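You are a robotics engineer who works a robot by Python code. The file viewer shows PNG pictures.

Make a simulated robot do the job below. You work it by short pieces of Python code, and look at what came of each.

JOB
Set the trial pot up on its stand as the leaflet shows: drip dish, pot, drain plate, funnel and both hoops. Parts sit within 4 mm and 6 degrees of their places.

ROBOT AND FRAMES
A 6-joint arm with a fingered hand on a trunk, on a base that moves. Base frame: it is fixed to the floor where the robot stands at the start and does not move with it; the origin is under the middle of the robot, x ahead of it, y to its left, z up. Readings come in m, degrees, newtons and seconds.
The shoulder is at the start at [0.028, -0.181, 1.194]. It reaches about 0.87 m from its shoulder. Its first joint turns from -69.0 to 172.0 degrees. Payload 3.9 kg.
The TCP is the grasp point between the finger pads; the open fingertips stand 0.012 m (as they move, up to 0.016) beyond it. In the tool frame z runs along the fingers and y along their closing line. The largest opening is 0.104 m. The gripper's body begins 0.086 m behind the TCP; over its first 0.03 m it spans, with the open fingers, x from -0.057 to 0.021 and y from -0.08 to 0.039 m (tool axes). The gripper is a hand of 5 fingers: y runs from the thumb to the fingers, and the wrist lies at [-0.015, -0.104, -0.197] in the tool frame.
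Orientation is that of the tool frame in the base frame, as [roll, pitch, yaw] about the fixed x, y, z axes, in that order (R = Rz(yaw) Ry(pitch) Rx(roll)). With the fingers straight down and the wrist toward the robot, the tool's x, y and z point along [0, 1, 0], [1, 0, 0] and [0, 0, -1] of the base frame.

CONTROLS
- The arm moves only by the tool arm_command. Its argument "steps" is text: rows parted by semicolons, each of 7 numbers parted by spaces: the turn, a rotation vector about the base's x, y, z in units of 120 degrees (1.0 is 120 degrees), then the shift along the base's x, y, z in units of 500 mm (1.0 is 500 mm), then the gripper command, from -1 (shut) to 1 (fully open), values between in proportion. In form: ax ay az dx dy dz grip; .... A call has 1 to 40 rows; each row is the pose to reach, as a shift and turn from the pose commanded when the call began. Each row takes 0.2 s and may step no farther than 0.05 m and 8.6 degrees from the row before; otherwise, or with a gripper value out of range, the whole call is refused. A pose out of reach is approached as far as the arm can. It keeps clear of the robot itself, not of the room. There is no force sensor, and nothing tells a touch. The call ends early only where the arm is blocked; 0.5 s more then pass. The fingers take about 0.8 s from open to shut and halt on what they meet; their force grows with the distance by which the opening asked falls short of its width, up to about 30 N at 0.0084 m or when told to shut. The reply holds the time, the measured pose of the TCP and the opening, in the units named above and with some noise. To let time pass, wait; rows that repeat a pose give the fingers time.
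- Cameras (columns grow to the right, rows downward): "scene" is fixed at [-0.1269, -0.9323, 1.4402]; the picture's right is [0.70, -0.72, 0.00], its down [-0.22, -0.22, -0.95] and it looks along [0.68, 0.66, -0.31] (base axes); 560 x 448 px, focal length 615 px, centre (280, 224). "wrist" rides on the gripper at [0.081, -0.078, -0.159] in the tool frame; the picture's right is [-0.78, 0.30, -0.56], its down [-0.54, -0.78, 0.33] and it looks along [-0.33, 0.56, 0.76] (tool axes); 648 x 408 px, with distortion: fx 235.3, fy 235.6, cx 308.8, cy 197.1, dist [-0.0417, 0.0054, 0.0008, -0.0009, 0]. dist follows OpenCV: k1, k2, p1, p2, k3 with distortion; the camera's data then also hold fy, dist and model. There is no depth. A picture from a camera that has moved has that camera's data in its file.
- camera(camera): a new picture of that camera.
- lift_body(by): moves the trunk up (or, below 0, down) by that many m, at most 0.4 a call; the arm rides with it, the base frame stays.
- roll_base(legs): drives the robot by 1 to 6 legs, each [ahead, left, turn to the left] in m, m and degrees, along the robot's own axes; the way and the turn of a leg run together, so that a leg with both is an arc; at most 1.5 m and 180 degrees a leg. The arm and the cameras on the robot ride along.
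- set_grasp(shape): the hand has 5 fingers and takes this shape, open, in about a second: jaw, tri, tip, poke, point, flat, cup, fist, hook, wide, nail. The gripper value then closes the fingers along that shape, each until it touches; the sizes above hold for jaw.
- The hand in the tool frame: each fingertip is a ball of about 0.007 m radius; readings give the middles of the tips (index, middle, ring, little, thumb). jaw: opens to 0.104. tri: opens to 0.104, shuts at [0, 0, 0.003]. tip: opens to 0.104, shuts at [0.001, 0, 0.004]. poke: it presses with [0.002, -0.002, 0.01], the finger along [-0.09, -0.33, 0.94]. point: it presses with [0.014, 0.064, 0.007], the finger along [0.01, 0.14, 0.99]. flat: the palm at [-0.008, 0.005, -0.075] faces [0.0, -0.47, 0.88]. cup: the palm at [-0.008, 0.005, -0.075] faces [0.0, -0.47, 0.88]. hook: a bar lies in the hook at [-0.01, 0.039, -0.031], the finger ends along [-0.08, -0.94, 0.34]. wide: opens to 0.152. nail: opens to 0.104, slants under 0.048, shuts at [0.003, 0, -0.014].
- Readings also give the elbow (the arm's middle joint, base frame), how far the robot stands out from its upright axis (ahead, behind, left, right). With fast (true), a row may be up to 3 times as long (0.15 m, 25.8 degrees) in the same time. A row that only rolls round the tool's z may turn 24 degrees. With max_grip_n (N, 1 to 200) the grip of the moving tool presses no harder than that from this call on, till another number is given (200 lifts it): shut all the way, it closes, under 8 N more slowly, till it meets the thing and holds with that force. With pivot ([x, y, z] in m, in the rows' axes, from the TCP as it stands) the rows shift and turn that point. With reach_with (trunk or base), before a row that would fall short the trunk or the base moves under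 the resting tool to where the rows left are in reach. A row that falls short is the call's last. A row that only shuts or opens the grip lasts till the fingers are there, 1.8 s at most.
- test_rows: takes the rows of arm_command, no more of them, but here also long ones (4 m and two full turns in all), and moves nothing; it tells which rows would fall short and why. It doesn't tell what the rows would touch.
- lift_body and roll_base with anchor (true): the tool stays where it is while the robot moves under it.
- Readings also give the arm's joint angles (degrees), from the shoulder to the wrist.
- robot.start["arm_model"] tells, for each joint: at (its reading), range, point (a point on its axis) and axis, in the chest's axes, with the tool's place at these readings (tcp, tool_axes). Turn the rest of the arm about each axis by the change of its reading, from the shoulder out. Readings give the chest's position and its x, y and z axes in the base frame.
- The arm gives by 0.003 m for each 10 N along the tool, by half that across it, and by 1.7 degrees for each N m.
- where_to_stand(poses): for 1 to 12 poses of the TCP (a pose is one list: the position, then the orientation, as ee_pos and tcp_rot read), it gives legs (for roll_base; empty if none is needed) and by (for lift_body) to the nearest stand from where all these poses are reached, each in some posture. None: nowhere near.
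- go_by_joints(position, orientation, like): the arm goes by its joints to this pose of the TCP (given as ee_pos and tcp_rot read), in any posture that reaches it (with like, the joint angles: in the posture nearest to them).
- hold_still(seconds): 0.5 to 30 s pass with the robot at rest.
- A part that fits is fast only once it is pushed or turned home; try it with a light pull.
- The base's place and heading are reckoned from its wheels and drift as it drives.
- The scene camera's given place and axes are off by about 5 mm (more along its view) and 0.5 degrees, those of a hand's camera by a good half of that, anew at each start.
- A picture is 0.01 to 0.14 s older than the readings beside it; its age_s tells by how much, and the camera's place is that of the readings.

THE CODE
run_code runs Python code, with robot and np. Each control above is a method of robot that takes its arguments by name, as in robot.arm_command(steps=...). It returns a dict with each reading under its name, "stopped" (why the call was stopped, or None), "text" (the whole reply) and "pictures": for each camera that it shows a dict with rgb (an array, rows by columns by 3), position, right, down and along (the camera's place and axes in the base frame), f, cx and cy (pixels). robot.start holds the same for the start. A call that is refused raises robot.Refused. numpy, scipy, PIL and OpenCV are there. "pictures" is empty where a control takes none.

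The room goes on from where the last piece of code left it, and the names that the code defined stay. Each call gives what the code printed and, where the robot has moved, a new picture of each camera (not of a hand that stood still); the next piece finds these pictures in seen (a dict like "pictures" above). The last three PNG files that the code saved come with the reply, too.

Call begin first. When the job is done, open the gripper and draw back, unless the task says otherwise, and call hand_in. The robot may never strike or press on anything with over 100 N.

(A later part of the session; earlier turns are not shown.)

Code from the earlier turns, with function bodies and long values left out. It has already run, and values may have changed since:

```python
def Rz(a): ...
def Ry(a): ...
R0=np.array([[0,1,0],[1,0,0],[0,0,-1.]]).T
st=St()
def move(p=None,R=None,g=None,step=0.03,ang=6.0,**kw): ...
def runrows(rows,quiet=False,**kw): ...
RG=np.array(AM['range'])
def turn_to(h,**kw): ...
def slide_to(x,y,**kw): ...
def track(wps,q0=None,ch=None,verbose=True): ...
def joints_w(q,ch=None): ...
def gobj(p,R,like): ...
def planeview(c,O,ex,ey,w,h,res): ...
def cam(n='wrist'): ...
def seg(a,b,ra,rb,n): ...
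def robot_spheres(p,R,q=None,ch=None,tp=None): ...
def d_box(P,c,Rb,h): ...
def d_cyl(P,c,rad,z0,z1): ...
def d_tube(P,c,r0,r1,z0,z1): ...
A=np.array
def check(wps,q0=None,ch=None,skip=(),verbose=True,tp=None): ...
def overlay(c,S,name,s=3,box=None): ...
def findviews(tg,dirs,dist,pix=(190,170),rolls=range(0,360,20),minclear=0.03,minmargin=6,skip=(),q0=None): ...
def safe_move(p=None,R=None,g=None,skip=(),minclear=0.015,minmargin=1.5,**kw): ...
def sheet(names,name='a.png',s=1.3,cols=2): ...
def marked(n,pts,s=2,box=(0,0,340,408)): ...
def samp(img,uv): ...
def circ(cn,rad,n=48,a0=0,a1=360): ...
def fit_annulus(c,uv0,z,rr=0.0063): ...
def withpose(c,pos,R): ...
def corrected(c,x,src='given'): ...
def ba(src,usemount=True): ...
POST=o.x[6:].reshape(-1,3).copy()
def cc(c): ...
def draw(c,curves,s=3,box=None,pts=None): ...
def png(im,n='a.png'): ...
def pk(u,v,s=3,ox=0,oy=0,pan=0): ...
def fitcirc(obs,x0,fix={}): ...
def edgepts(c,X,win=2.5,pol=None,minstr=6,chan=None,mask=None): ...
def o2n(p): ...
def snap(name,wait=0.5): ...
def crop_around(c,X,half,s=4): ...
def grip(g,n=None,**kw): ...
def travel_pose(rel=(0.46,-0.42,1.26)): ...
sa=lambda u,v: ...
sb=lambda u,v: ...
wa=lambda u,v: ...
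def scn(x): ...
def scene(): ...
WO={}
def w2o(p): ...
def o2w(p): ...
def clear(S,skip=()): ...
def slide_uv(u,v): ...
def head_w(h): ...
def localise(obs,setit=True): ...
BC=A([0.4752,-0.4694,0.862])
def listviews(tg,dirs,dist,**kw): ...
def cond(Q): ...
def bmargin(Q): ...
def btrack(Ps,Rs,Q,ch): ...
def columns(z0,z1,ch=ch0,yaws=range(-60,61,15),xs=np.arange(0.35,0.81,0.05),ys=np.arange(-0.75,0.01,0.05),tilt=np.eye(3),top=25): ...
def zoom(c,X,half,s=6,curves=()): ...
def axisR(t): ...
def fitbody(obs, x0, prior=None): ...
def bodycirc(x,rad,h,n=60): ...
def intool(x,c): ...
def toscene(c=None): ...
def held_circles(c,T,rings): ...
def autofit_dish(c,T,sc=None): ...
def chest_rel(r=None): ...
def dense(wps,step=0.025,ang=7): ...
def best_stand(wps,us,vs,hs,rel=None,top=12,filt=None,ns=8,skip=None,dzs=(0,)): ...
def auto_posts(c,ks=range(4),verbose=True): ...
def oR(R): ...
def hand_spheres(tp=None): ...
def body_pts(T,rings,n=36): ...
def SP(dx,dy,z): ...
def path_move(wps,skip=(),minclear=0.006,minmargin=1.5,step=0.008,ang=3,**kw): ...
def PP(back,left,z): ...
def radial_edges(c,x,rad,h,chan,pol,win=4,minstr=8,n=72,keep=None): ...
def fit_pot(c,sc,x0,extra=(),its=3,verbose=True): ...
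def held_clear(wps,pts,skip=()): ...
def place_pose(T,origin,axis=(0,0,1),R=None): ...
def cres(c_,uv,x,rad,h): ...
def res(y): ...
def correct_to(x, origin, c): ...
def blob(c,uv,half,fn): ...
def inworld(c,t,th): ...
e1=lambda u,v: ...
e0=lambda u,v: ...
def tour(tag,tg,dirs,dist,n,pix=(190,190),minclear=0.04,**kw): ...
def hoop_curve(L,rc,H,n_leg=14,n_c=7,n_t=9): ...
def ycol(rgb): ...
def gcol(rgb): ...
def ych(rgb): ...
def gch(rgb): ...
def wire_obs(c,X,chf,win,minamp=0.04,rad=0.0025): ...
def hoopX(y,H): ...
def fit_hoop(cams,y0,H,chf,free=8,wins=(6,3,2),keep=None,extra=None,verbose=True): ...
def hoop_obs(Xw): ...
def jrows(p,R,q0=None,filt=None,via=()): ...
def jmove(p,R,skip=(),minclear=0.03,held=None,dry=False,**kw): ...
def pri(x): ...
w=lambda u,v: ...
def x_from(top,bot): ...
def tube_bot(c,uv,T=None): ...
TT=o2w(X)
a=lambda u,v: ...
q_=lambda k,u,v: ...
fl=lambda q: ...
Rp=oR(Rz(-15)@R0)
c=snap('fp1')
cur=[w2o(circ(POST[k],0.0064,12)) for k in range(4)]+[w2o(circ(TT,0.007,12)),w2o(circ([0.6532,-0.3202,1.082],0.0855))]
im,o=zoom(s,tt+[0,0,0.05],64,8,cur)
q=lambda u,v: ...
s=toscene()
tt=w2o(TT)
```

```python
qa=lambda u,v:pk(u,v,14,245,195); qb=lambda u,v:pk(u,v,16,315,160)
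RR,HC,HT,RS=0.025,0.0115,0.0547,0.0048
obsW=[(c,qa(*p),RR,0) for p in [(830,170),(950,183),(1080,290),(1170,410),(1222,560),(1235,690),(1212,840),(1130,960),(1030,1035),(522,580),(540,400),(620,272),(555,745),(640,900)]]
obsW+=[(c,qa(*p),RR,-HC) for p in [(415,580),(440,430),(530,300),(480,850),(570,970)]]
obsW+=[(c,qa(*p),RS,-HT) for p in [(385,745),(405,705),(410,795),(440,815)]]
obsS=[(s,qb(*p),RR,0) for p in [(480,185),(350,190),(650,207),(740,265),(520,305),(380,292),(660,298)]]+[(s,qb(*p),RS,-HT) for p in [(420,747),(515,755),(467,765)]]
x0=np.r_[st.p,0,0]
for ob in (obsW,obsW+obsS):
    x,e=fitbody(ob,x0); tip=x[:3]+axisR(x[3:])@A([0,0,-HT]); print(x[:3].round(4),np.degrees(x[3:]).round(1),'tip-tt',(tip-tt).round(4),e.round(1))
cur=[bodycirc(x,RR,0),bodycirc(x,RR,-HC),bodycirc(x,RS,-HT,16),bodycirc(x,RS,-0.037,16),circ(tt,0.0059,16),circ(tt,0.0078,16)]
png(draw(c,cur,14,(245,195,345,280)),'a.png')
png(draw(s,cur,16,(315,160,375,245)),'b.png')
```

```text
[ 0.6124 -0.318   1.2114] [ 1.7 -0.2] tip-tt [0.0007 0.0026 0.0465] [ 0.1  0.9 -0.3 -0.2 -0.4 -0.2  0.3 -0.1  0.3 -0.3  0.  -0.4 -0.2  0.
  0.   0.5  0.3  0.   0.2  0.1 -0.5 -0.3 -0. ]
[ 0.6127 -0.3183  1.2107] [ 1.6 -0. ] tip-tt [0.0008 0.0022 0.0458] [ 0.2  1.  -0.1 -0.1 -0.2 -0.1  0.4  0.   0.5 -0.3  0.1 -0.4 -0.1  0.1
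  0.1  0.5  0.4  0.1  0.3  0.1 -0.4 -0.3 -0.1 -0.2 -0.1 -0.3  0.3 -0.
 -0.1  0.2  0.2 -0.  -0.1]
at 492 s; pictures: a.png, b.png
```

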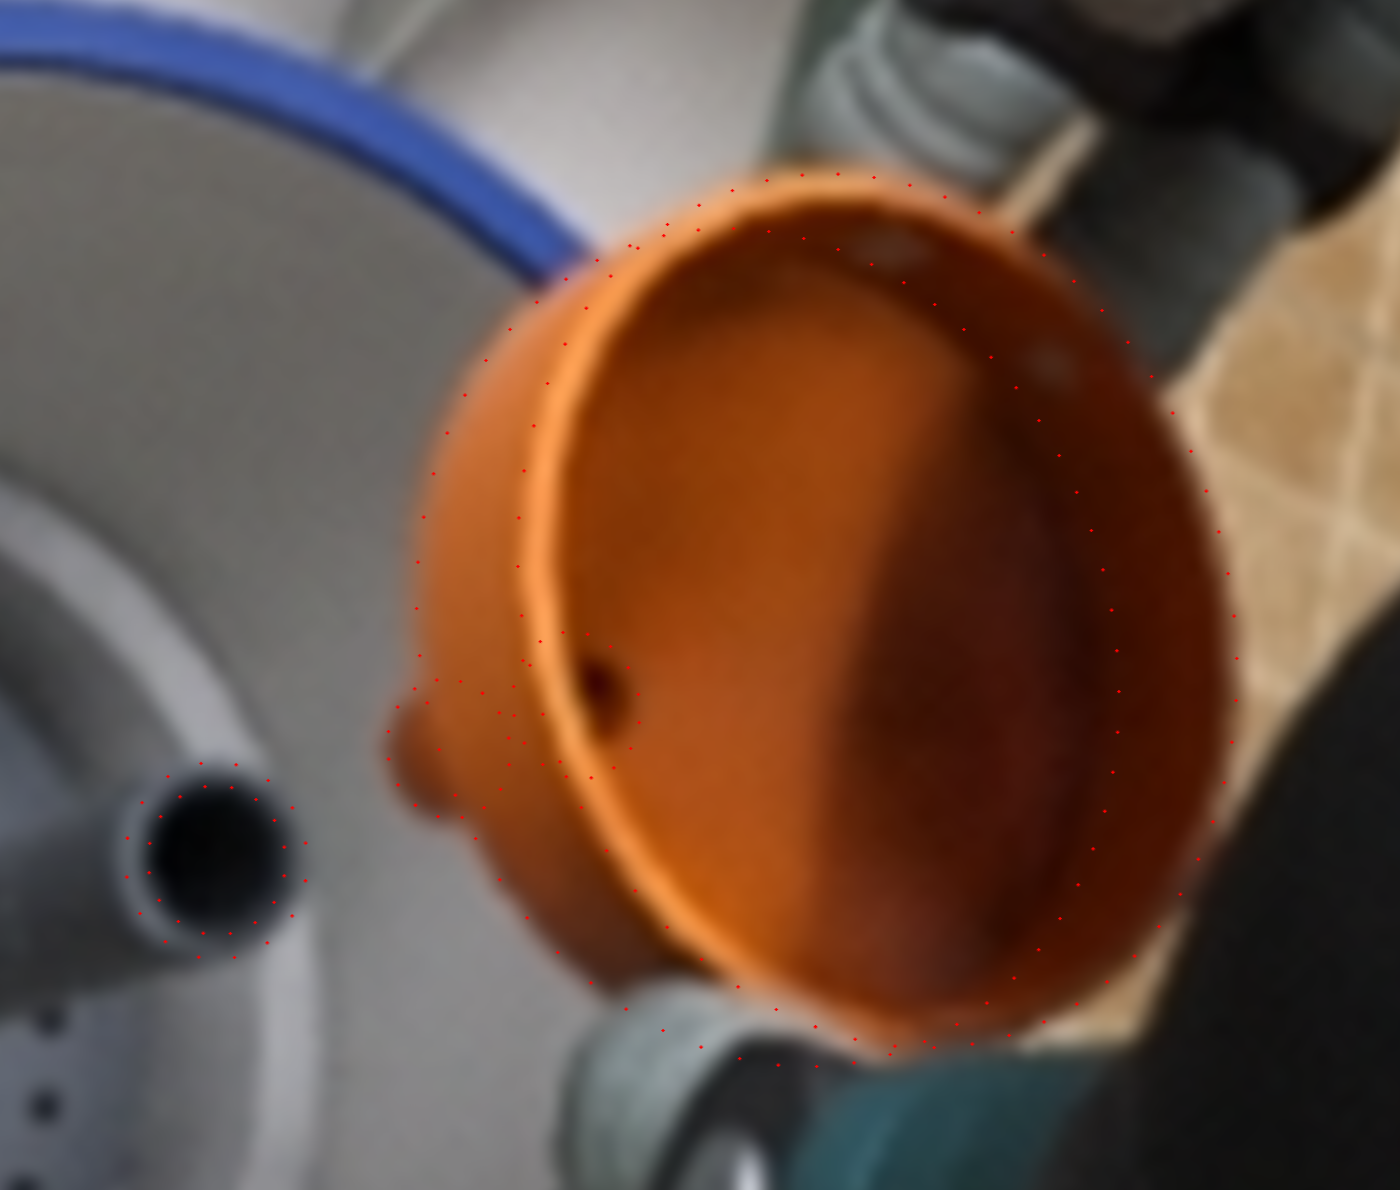

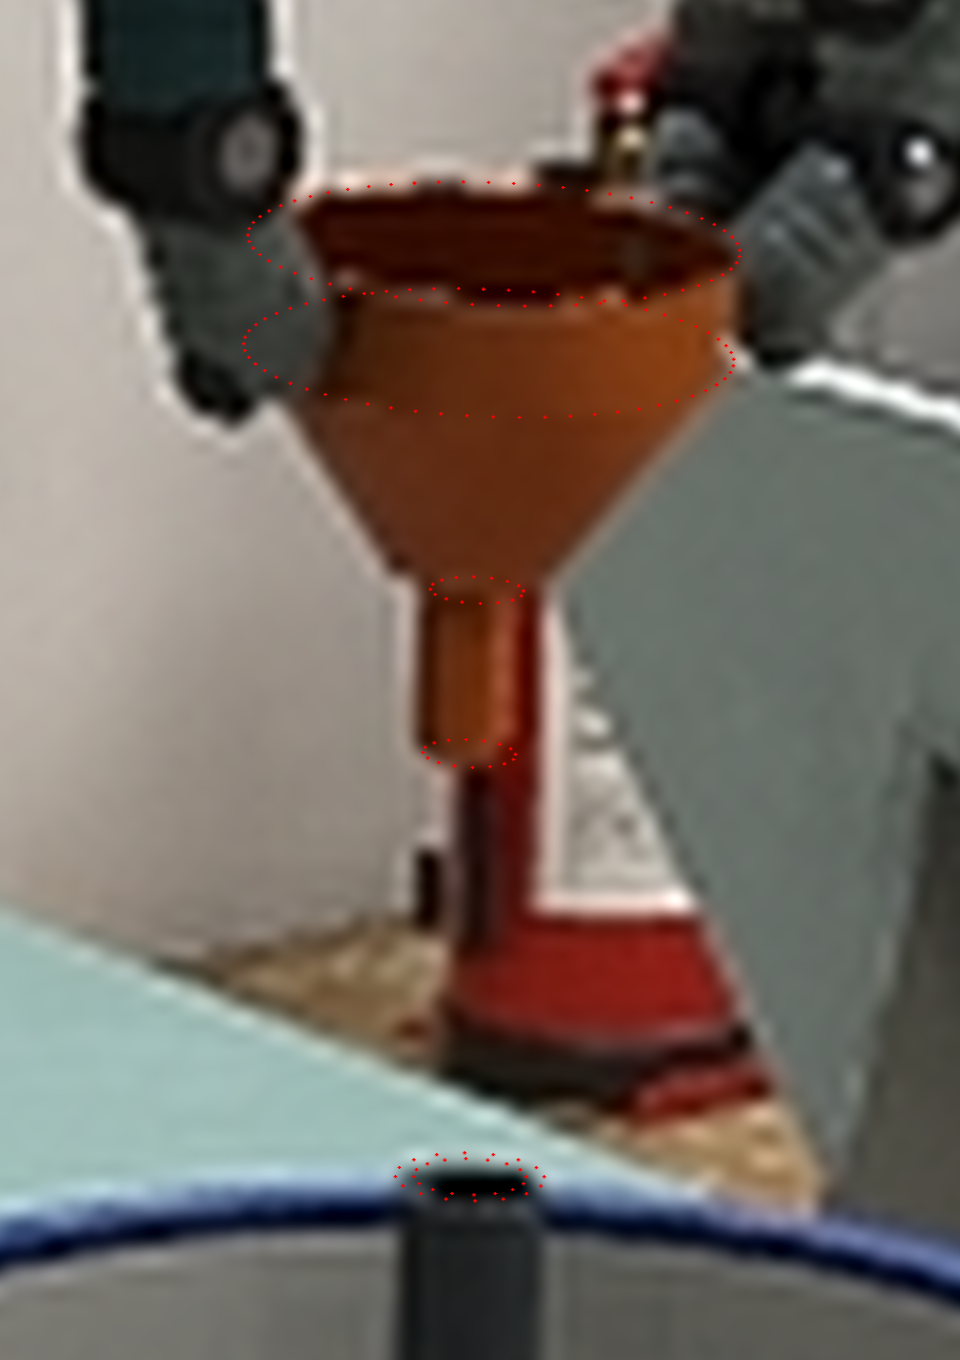

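```python
Tf=intool(x,c)
p,R=correct_to(x,tt+[0,0,HT+0.007],c)
path_move([(p+[0,0,0.03],R),(p,R)],skip=('tube',),step=0.006)
c=snap('fp2',0.8); s=toscene()
cur=held_circles(c,Tf,[(RR,0),(RS,-HT)])+[circ(tt,0.0059,16),circ(tt,0.0078,16)]
png(draw(c,cur,14,(245,195,345,280)),'a.png')
png(draw(s,cur,16,(315,180,375,255)),'b.png')
print(st.p,c['ee'])
```

```text
margin 31 maxstep 3 clear (0.087, 'pot') end [-14. 113.   0. 112.  69. -49.  67.]
t 493.8 pos [0.6116, -0.3193, 1.1699] rot [179.7, 1.5, 76.5] open 0.0434 J [-13.2, 112.9, 0.0, 112.6, 68.2, -49.6, 67.8] base [0.0392, 0.0516, 12.5] stopped None
[ 0.61280037 -0.3188199   1.17153938] [ 0.6117 -0.3191  1.1703]
at 495 s; pictures: scene, wrist, a.png, b.png
```

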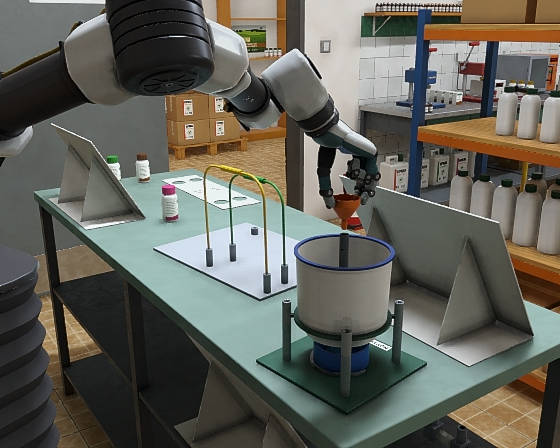

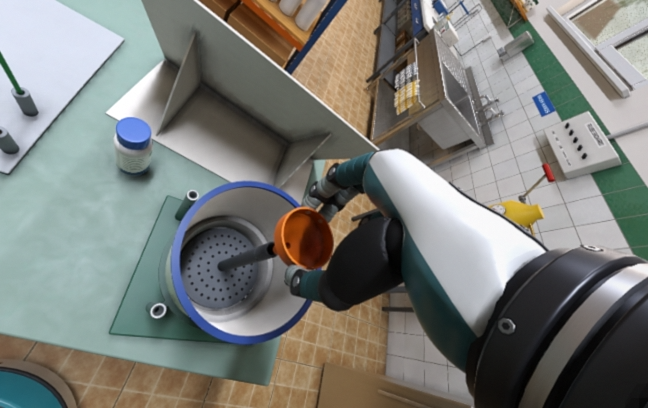

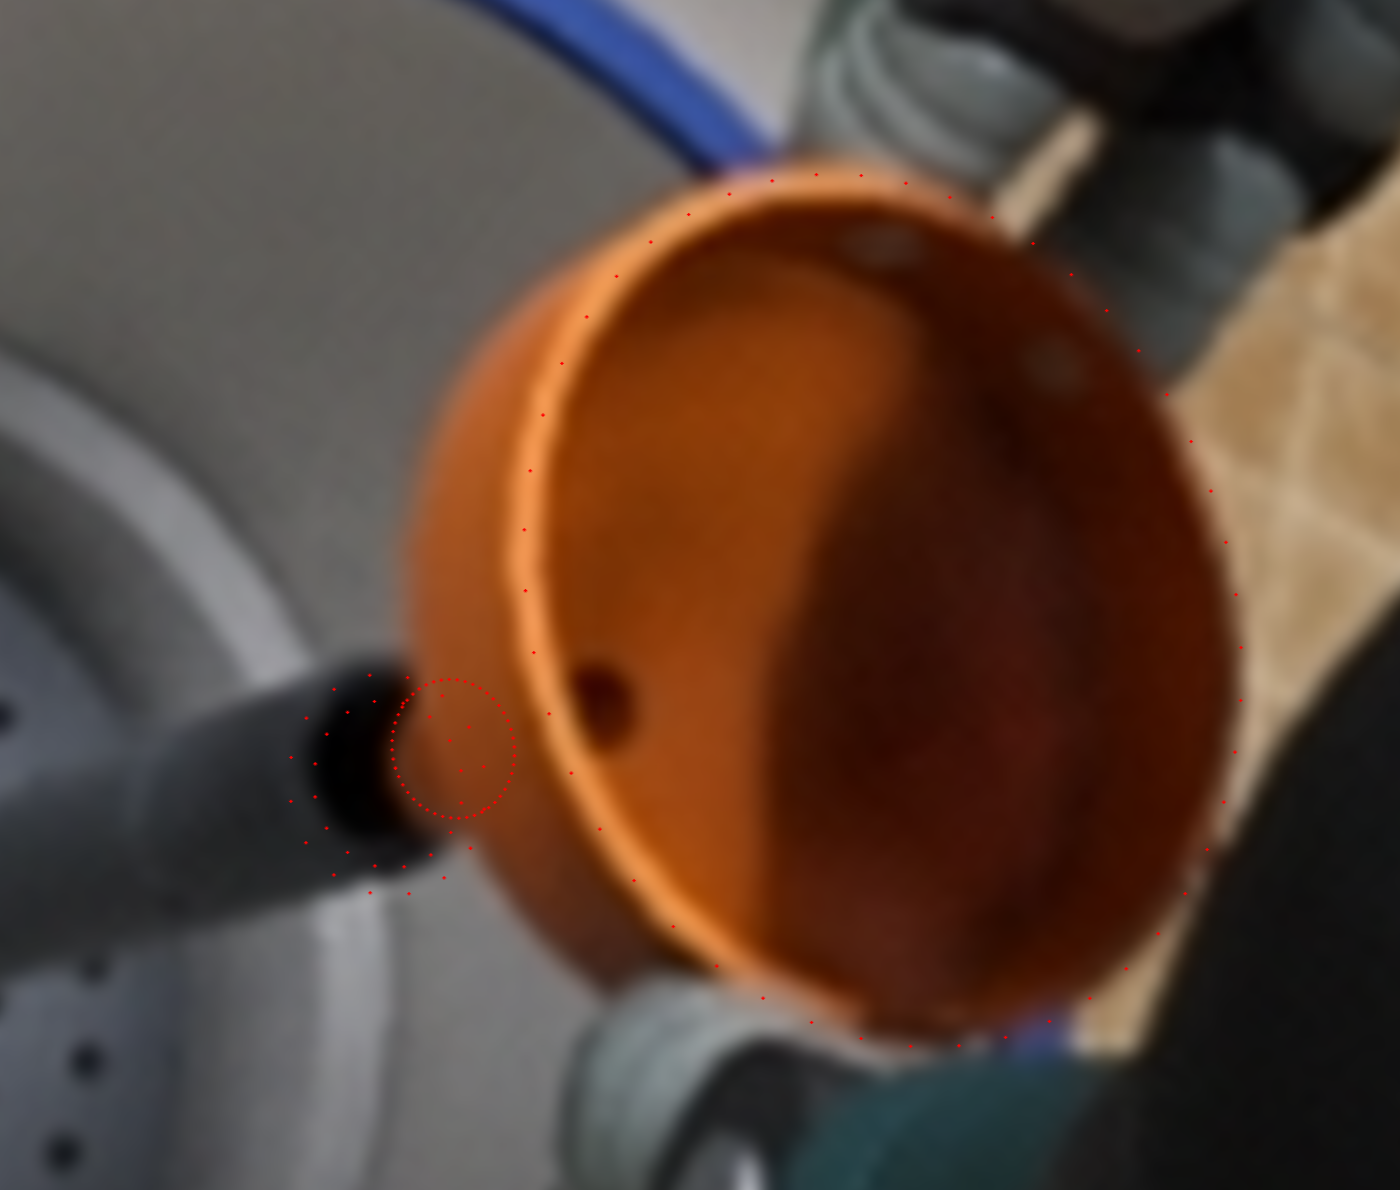

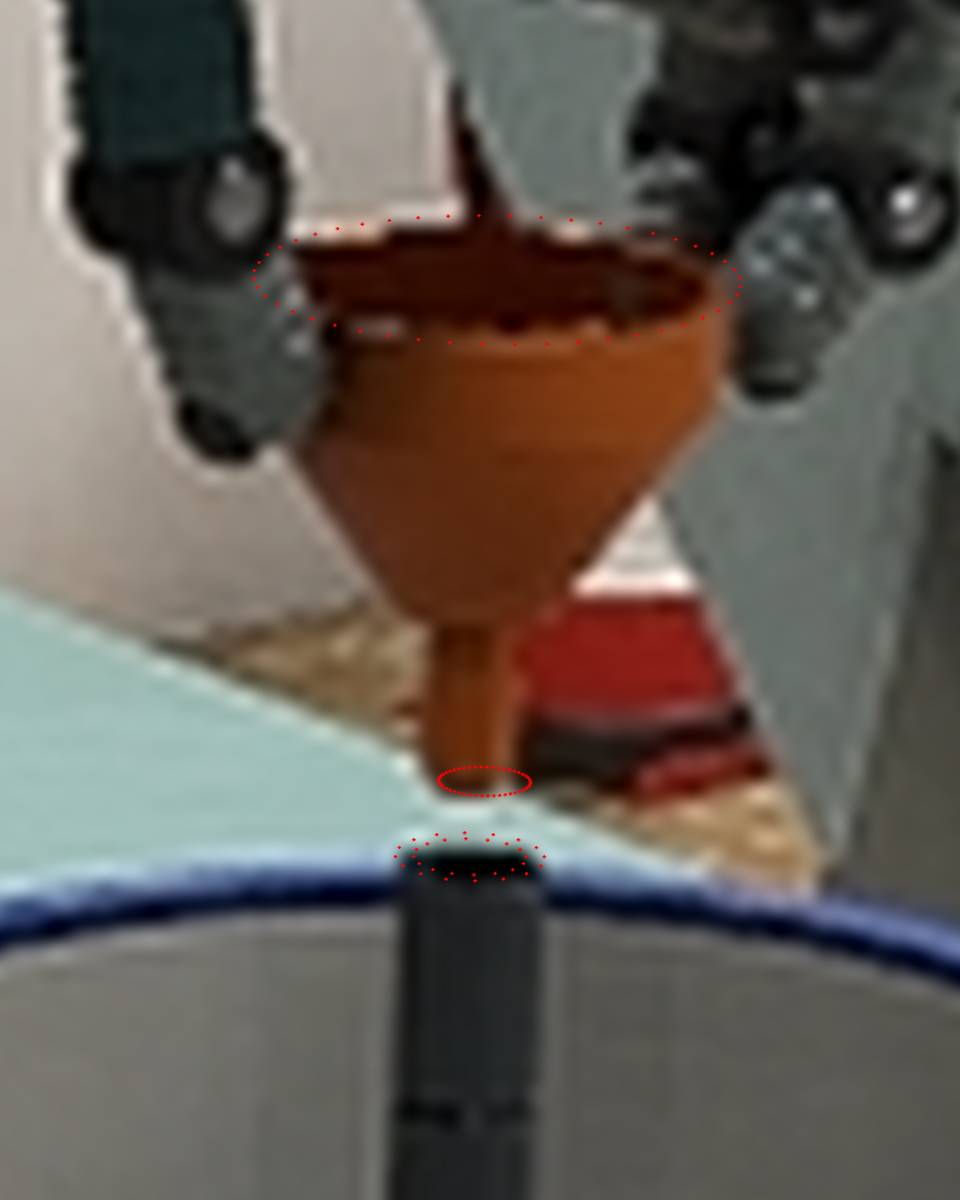

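```python
def fshow(nm,wait=0.6):
    global c,s
    c=snap(nm,wait); s=toscene()
    a=draw(c,[],14,(245,215,315,275)); b=draw(s,[],14,(320,190,370,250))
    png(np.hstack([a,b]),'a.png'); print(st.p.round(4),c['ee'],(c['ee']-st.p).round(4))
d=st.R@A([0.69,0.72,0])*0.0007; d[2]=-0.006
move(st.p+d,step=0.003)
fshow('fp3')
```

```text
t 495.8 pos [0.6123, -0.3182, 1.1638] rot [179.7, 1.5, 76.5] open 0.0434 J [-14.3, 112.7, 0.0, 112.6, 67.1, -49.0, 68.8] base [0.0392, 0.0516, 12.5] stopped None
[ 0.6134 -0.3185  1.1655] [ 0.6124 -0.3182  1.1638] [-0.001   0.0003 -0.0017]
at 496 s; pictures: scene, wrist, a.png
```

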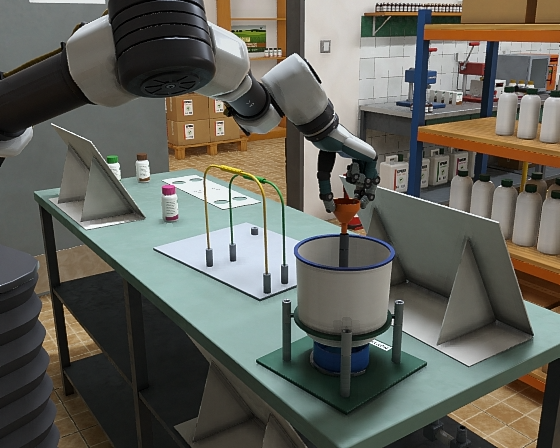

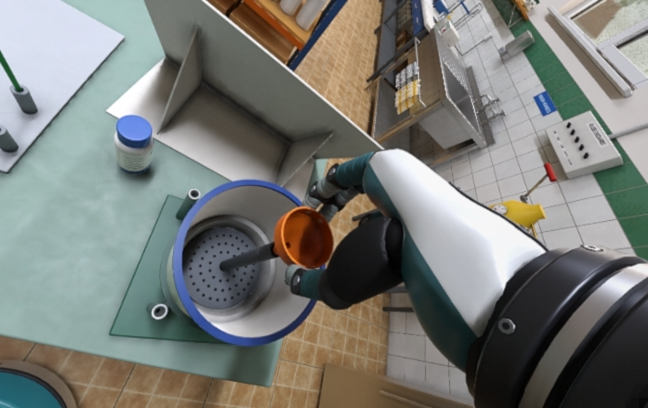

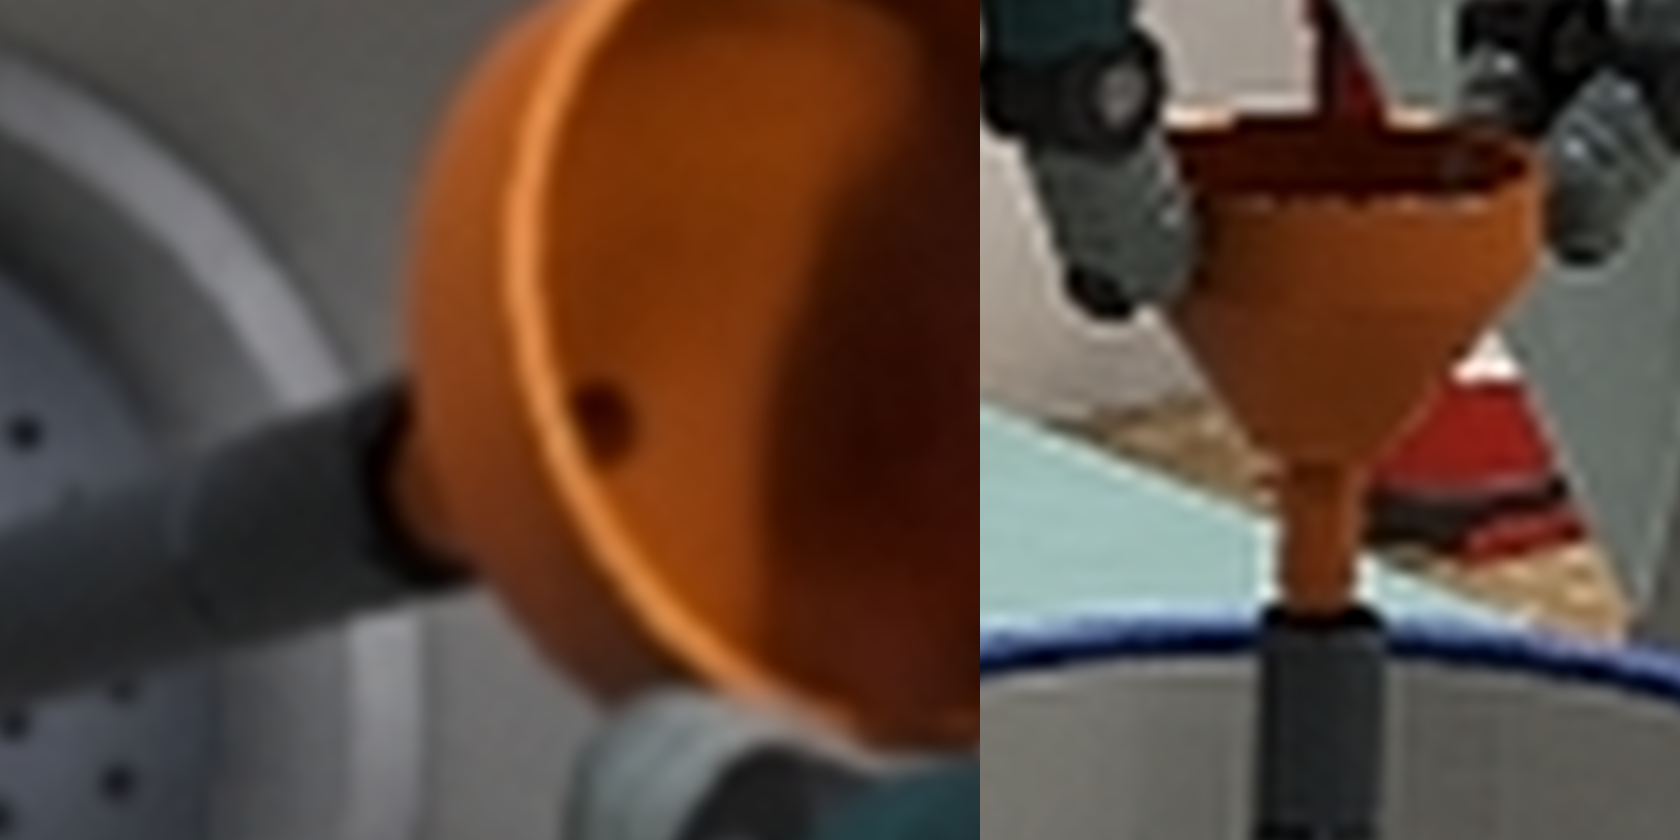

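```python
move(st.p+A([0,0,-0.008]),step=0.002)
fshow('fp4')
```

```text
t 497.7 pos [0.6108, -0.3185, 1.1565] rot [179.7, 1.5, 76.5] open 0.0437 J [-15.1, 112.1, 0.0, 112.7, 65.6, -48.7, 69.5] base [0.0392, 0.0516, 12.5] stopped None
[ 0.6134 -0.3185  1.1575] [ 0.6109 -0.3184  1.1566] [-0.0025  0.0001 -0.0009]
at 498 s; pictures: scene, wrist, a.png
```

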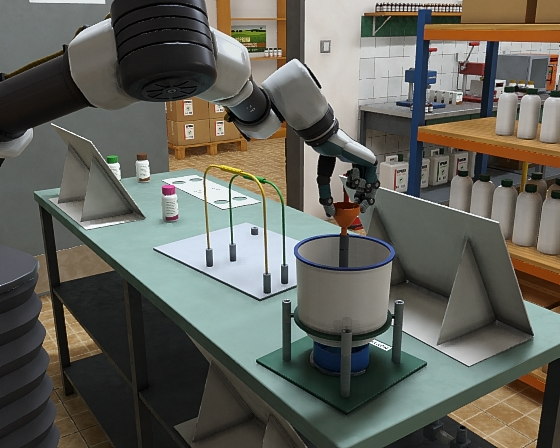

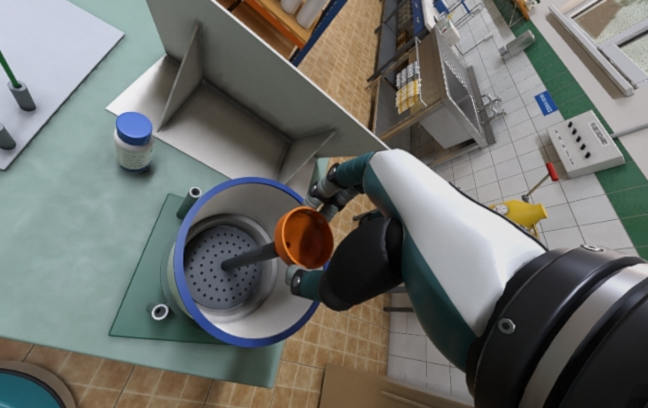

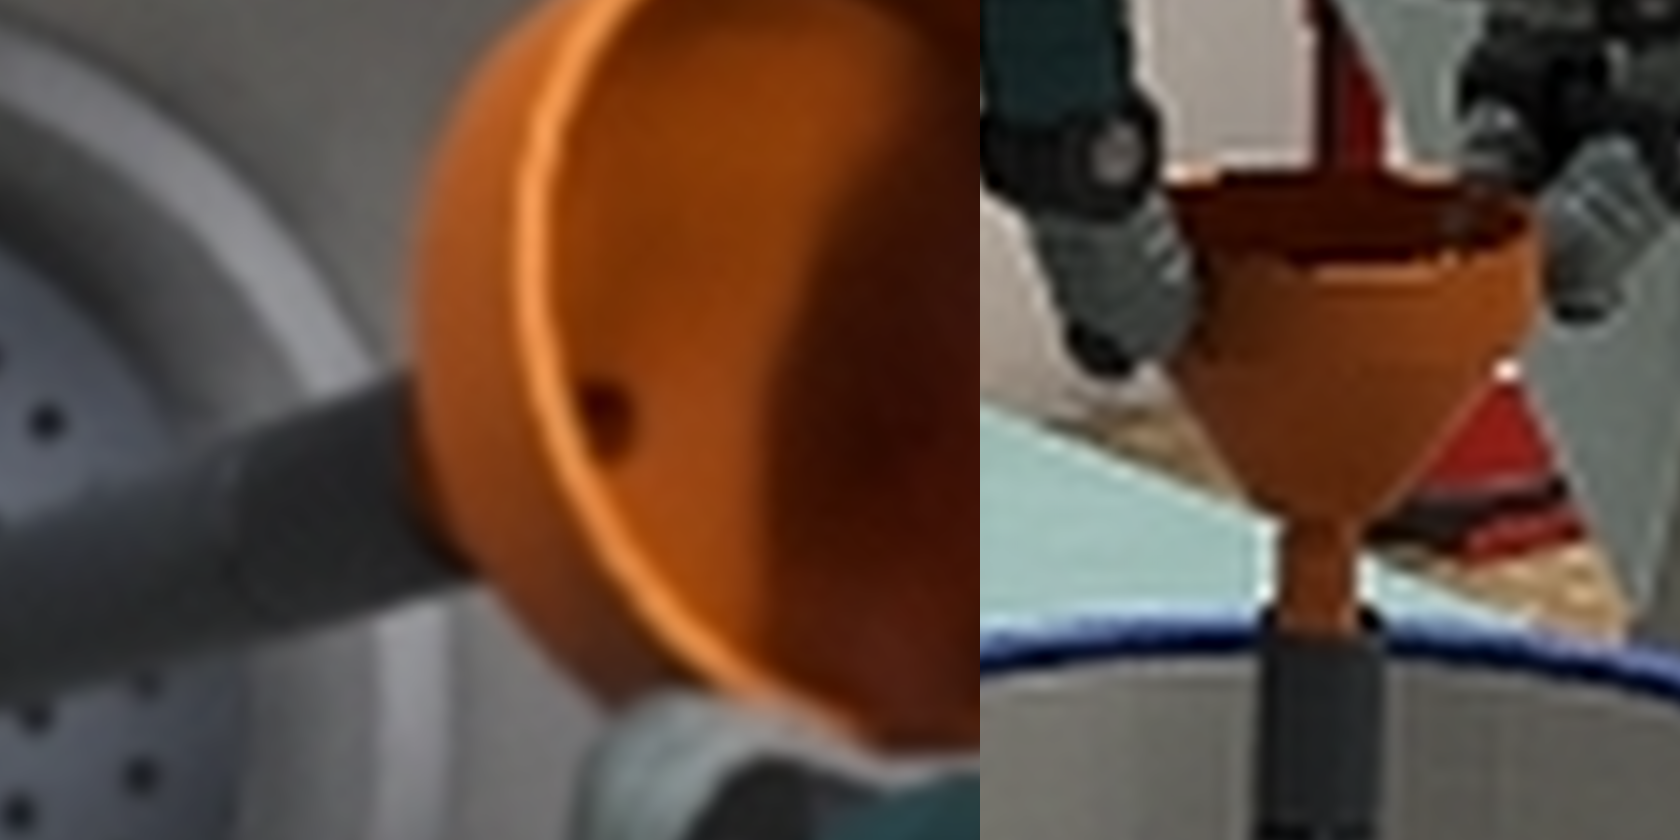

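```python
move(st.p+A([0,0,-0.012]),step=0.002)
fshow('fp5')
```

```text
t 500.1 pos [0.6126, -0.3183, 1.1448] rot [179.7, 1.5, 76.5] open 0.0438 J [-17.1, 111.8, 0.0, 112.5, 63.7, -47.5, 71.1] base [0.0392, 0.0516, 12.5] stopped None
[ 0.6134 -0.3185  1.1455] [ 0.6129 -0.3179  1.1442] [-0.0005  0.0006 -0.0013]
at 501 s; pictures: scene, wrist, a.png
```

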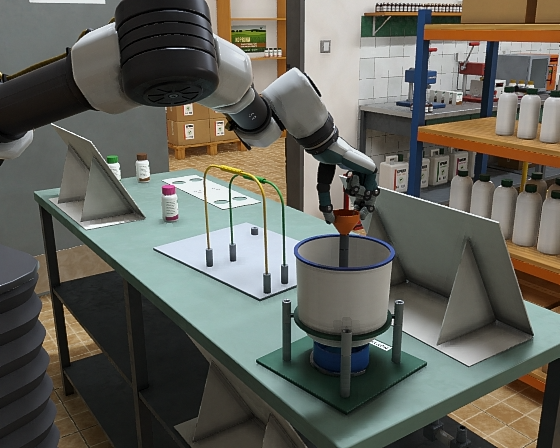

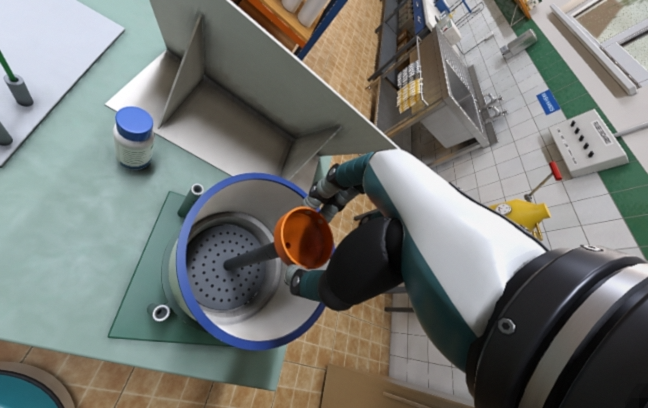

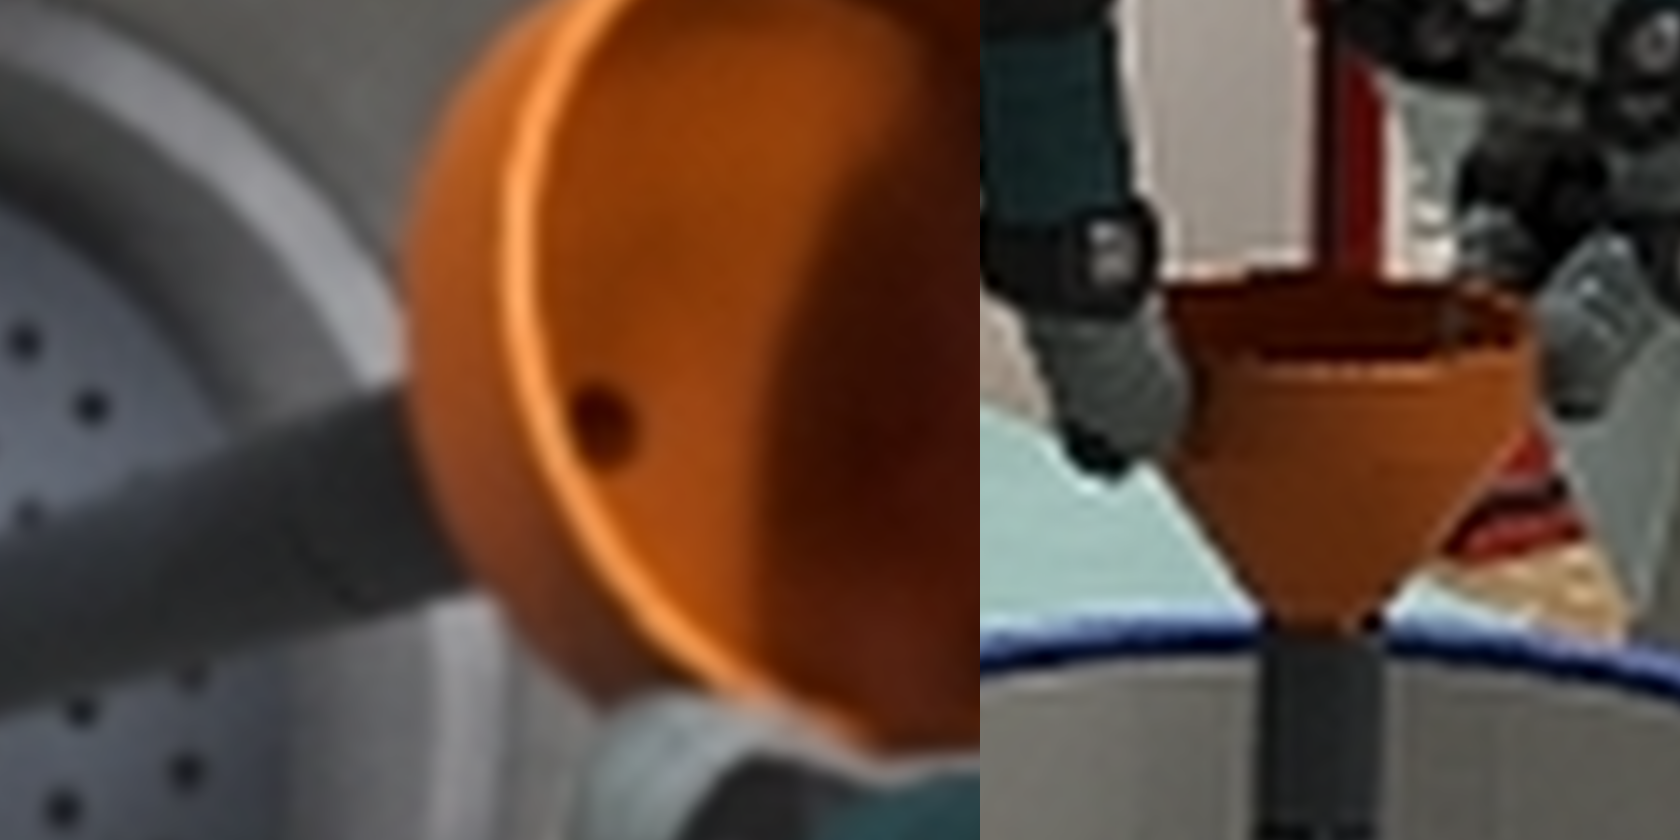

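```python
move(st.p+A([0,0,-0.0015]),step=0.002)
runrows([(st.p,st.R,g) for g in (-0.1,-0.03,0.05,0.15,0.3,0.45,0.45)])
fshow('fp6')
move(st.p+A([0,0,0.06]),step=0.01)
c=snap('fp7'); s=toscene()
xf=np.r_[tt+[0,0,0.0365],0,0]
cur=[bodycirc(xf,RR,0),bodycirc(xf,RR,-HC),circ(tt,0.0078,16),w2o(circ([0.6532,-0.3202,1.082],0.0855))]
a,_=zoom(c,tt,70,6,cur); b,_=zoom(s,tt,60,7,cur); png(np.hstack([a,b]),'b.png')
```

```text
t 501.3 pos [0.6123, -0.319, 1.1435] rot [179.7, 1.5, 76.5] open 0.0442 J [-17.2, 111.5, 0.0, 112.5, 63.3, -47.6, 71.2] base [0.0392, 0.0516, 12.5] stopped None
t 503.9 pos [0.6127, -0.3188, 1.1434] rot [179.7, 1.5, 76.5] open 0.0731 J [-17.3, 111.7, 0.0, 112.5, 63.3, -47.4, 71.3] base [0.0392, 0.0516, 12.5] stopped None
[ 0.6134 -0.3185  1.144 ] [ 0.6127 -0.3188  1.1434] [-0.0007 -0.0003 -0.0006]
t 506.7 pos [0.6131, -0.3179, 1.2018] rot [179.7, 1.5, 76.5] open 0.0731 J [-10.7, 117.0, 0.0, 111.6, 74.8, -49.5, 65.0] base [0.0392, 0.0516, 12.5] stopped None
at 507 s; pictures: scene, wrist, a.png, b.png
```

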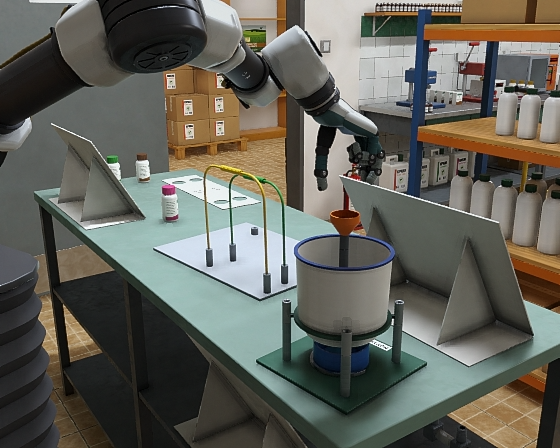

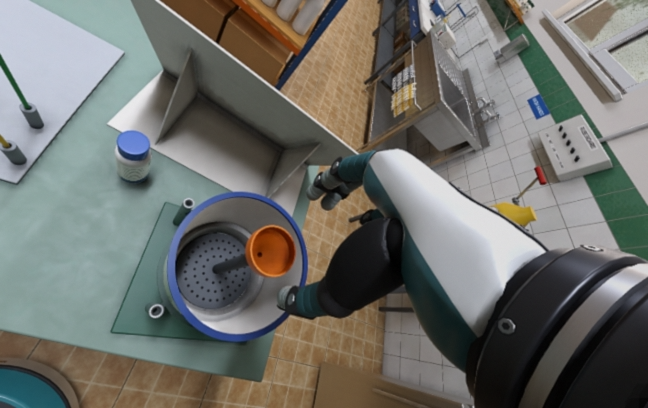

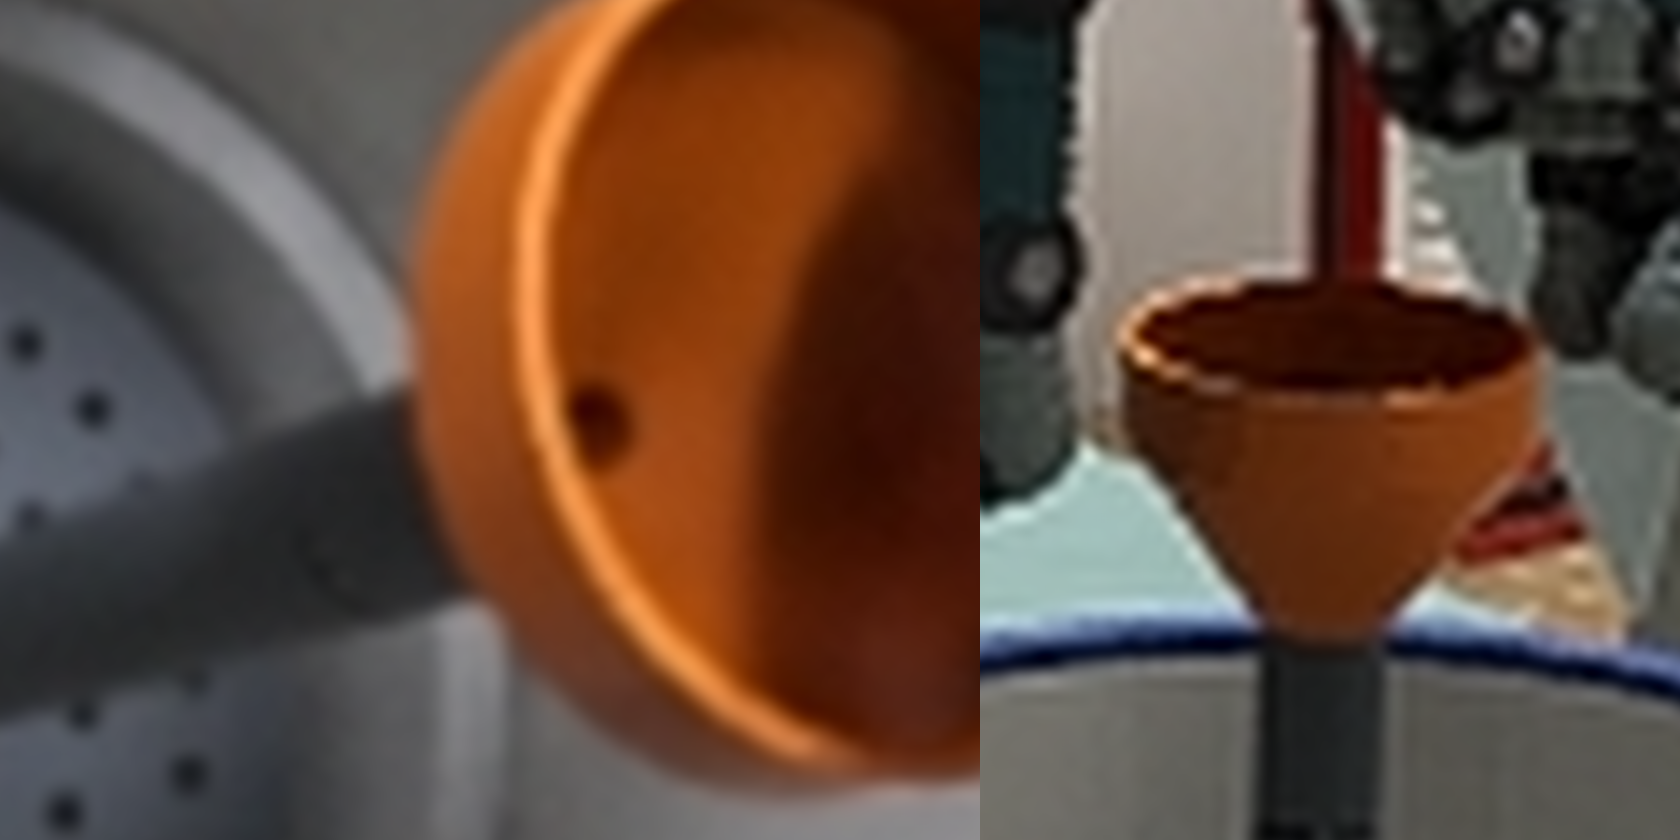

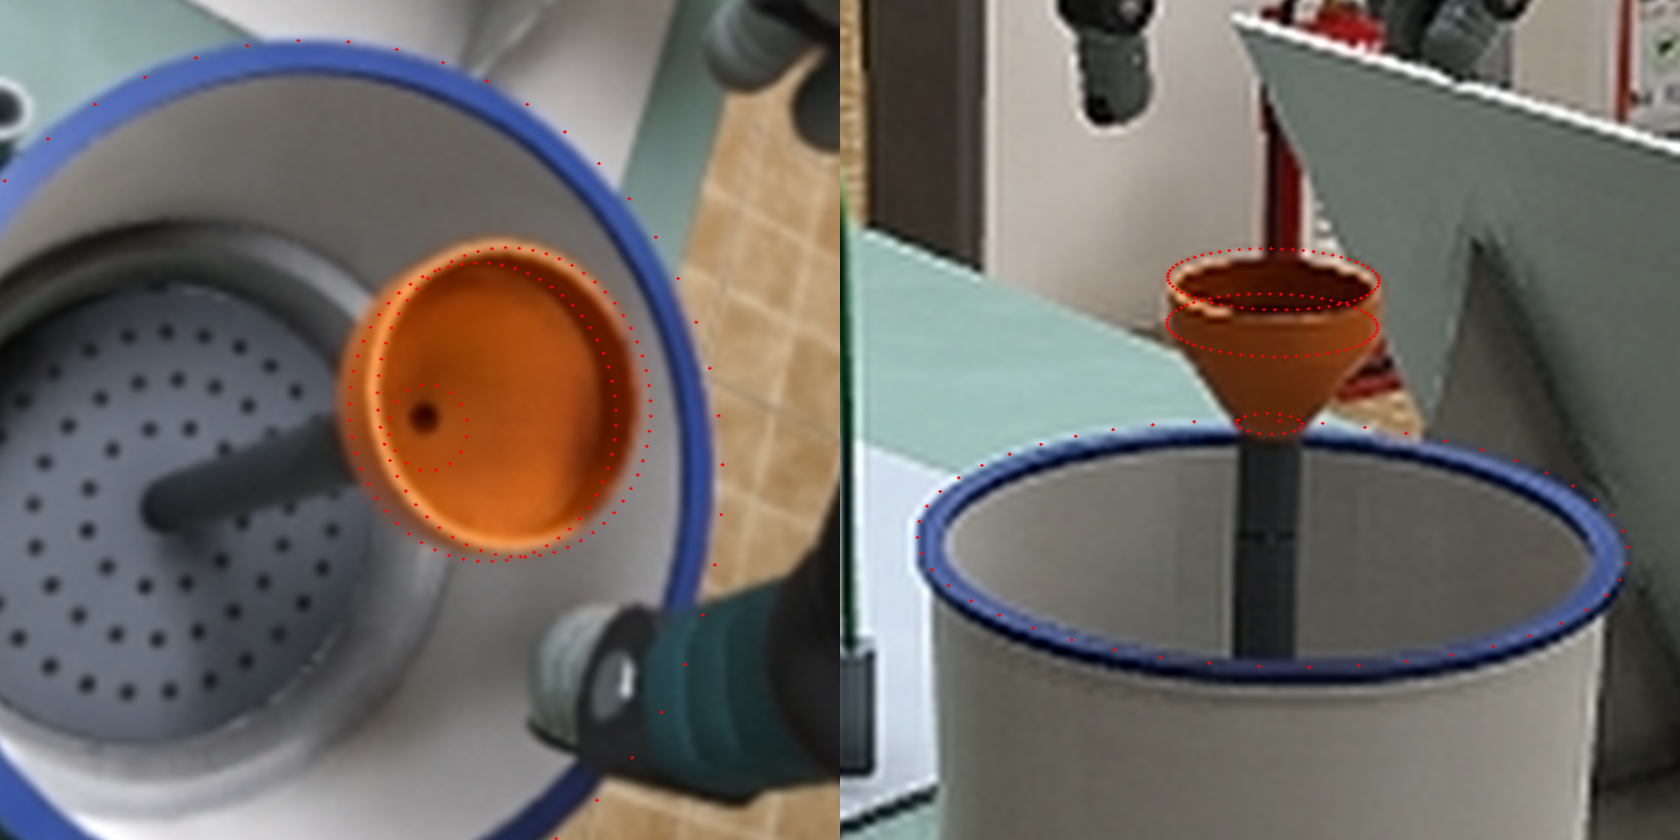

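```python
FT=A([0.6527,-0.3196,1.1453])
WO['funnel']=lambda P:np.maximum(np.linalg.norm(P[:,:2]-FT[:2],axis=1)-0.025,P[:,2]-FT[2])
print(RG)
PW=A(POST); gc=(PW[1]+PW[3])/2; yc=(PW[0]+PW[2])/2
hg=np.degrees(np.arctan2(*(PW[3]-PW[1])[[1,0]]))-90; hy=np.degrees(np.arctan2(*(PW[2]-PW[0])[[1,0]]))-90
print(gc,hg,yc,hy)
for h in (hg,hg-180):
  for a in (0,20,40):
    print('hd',h,'tilt',a)
    R=Rz(h)@Ry(-a)@R0
    best_stand([(np.r_[gc[:2],1.345],R),(np.r_[gc[:2],1.165],R)],[-0.1,-0.02,0.06,0.14,0.22],[-0.5,-0.4,-0.3,-0.2,-0.1,0,0.1,0.2,0.3],[-40,-20,0,20,40,60,80],filt=fl,skip=('tube','funnel'),top=5,ns=5)
```

```text
[[ -66.  170.]
 [ -23.  147.]
 [   0.    0.]
 [   2.  144.]
 [-164.  164.]
 [-115.  115.]
 [-172.  172.]]
[ 0.6528056  -0.31995497  0.98562285] 42.70687846963065 [ 0.65298757 -0.31992443  0.98569943] -47.31702940255368
hd 42.70687846963065 tilt 0
[ 0.06 -0.5  60.    0.  ] m8 c0.055 [-12 139   0  86 127 -45  21] [-20 118   0 102  82 -35  50] (0.075, 'pot')
[ 0.14 -0.5  60.    0.  ] m6 c0.061 [ -3 141   0 105 117 -44  39] [-13 114   0 118  68 -45  67] (0.075, 'pot')
[-2.e-02 -5.e-01  6.e+01  0.e+00] m6 c0.030 [-29 141   0  56 149 -51  -4] [-35 130   0  79 125 -26  15] (0.075, 'pot')
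[ 0.14 -0.3  40.    0.  ] m5 c0.027 [  5 142   0 113 129 -41  18] [  0  97   0 129  70 -56  44] (0.075, 'pot')
[ 0.14 -0.1  20.    0.  ] m6 c0.012 [  2 141   0 104 153 -46 -20] [  4  95   0 123  88 -54  13] (0.075, 'pot')
hd 42.70687846963065 tilt 20
[-0.02  0.1  20.    0.  ] m28 c0.041 [-31 115   0  34   5  74 101] [-38 104   0  52   9  56  84] (0.065, 'pot')
[0.06 0.1  0.   0.  ] m14 c0.085 [-35 133   0  59  22  63  93] [-48 128   0  73  35  48  68] (0.065, 'pot')
[-2.e-02 -5.e-01  6.e+01  0.e+00] m27 c0.035 [ -6 120   0  90  92 -32  34] [-17  99   0  96  48 -26  59] (0.065, 'pot')
[0.14 0.   0.   0.  ] m18 c0.031 [-14 129   0  93   6  40 105] [-31 119   0 106  24  21  71] (0.065, 'pot')
[-0.1 -0.3 40.   0. ] m20 c0.028 [-32 127   0  53   2  39 124] [-44 120   0  73  39  17  81] (0.065, 'pot')
hd 42.70687846963065 tilt 40
[0.14 0.2  0.   0.  ] m30 c0.038 [-12 104   0  65   6  66  89] [-36  99   0  72  23  61  61] (0.059, 'pot')
[ 0.14 -0.4  40.    0.  ] m14 c0.033 [  0 109   0 129  19 -34  93] [-32 107   0 121 -32 -39 133] (0.059, 'pot')
[  0.22   0.2  -20.     0.  ] m13 c0.099 [-32 130   0  79  40  68  68] [-53 129   0  83  51  68  43] (0.059, 'pot')
[0.06 0.   0.   0.  ] m13 c0.071 [-28 133   0  90  55  43  62] [-49 134   0  94  78  50  30] (0.059, 'pot')
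[-0.02 -0.1  20.    0.  ] m28 c0.031 [-17 113   0  84  24  28  83] [-38 113   0  93  73  31  29] (0.059, 'pot')
hd -137.29312153036935 tilt 0
[ 0.14  0.1  20.    0.  ] m4 c0.091 [ -18  143    0   81  127 -111  150] [-28 132   0  96 119 -93 166] (0.075, 'pot')
[0.22 0.3  0.   0.  ] m3 c0.095 [ -25  144    0   75  118 -101  128] [-34 135   0  90 111 -85 146] (0.075, 'pot')
[ 0.06  0.2  20.    0.  ] m2 c0.013 [ -51  141    0   27  123 -113  114] [-48 132   0  61 121 -92 139] (0.075, 'pot')
hd -137.29312153036935 tilt 20
[ 0.14  0.3  80.    0.  ] m6 c0.051 [  99  128    0   56  108  109 -138] [ 140  117    0   69   83   83 -131] (0.065, 'pot')
hd -137.29312153036935 tilt 40
[ 0.14  0.3  80.    0.  ] m17 c0.054 [ 120  114    0   64   74   85 -137] [ 153  110    0   64   51   68 -114] (0.052, 'yellow')
[6.e-02 2.e-01 8.e+01 0.e+00] m7 c0.024 [ 117  104    0   50   67   98 -127] [163  98   0  47  32  82 -99] (0.059, 'pot')
at 507 s; pictures: none, as the robot has not moved
```

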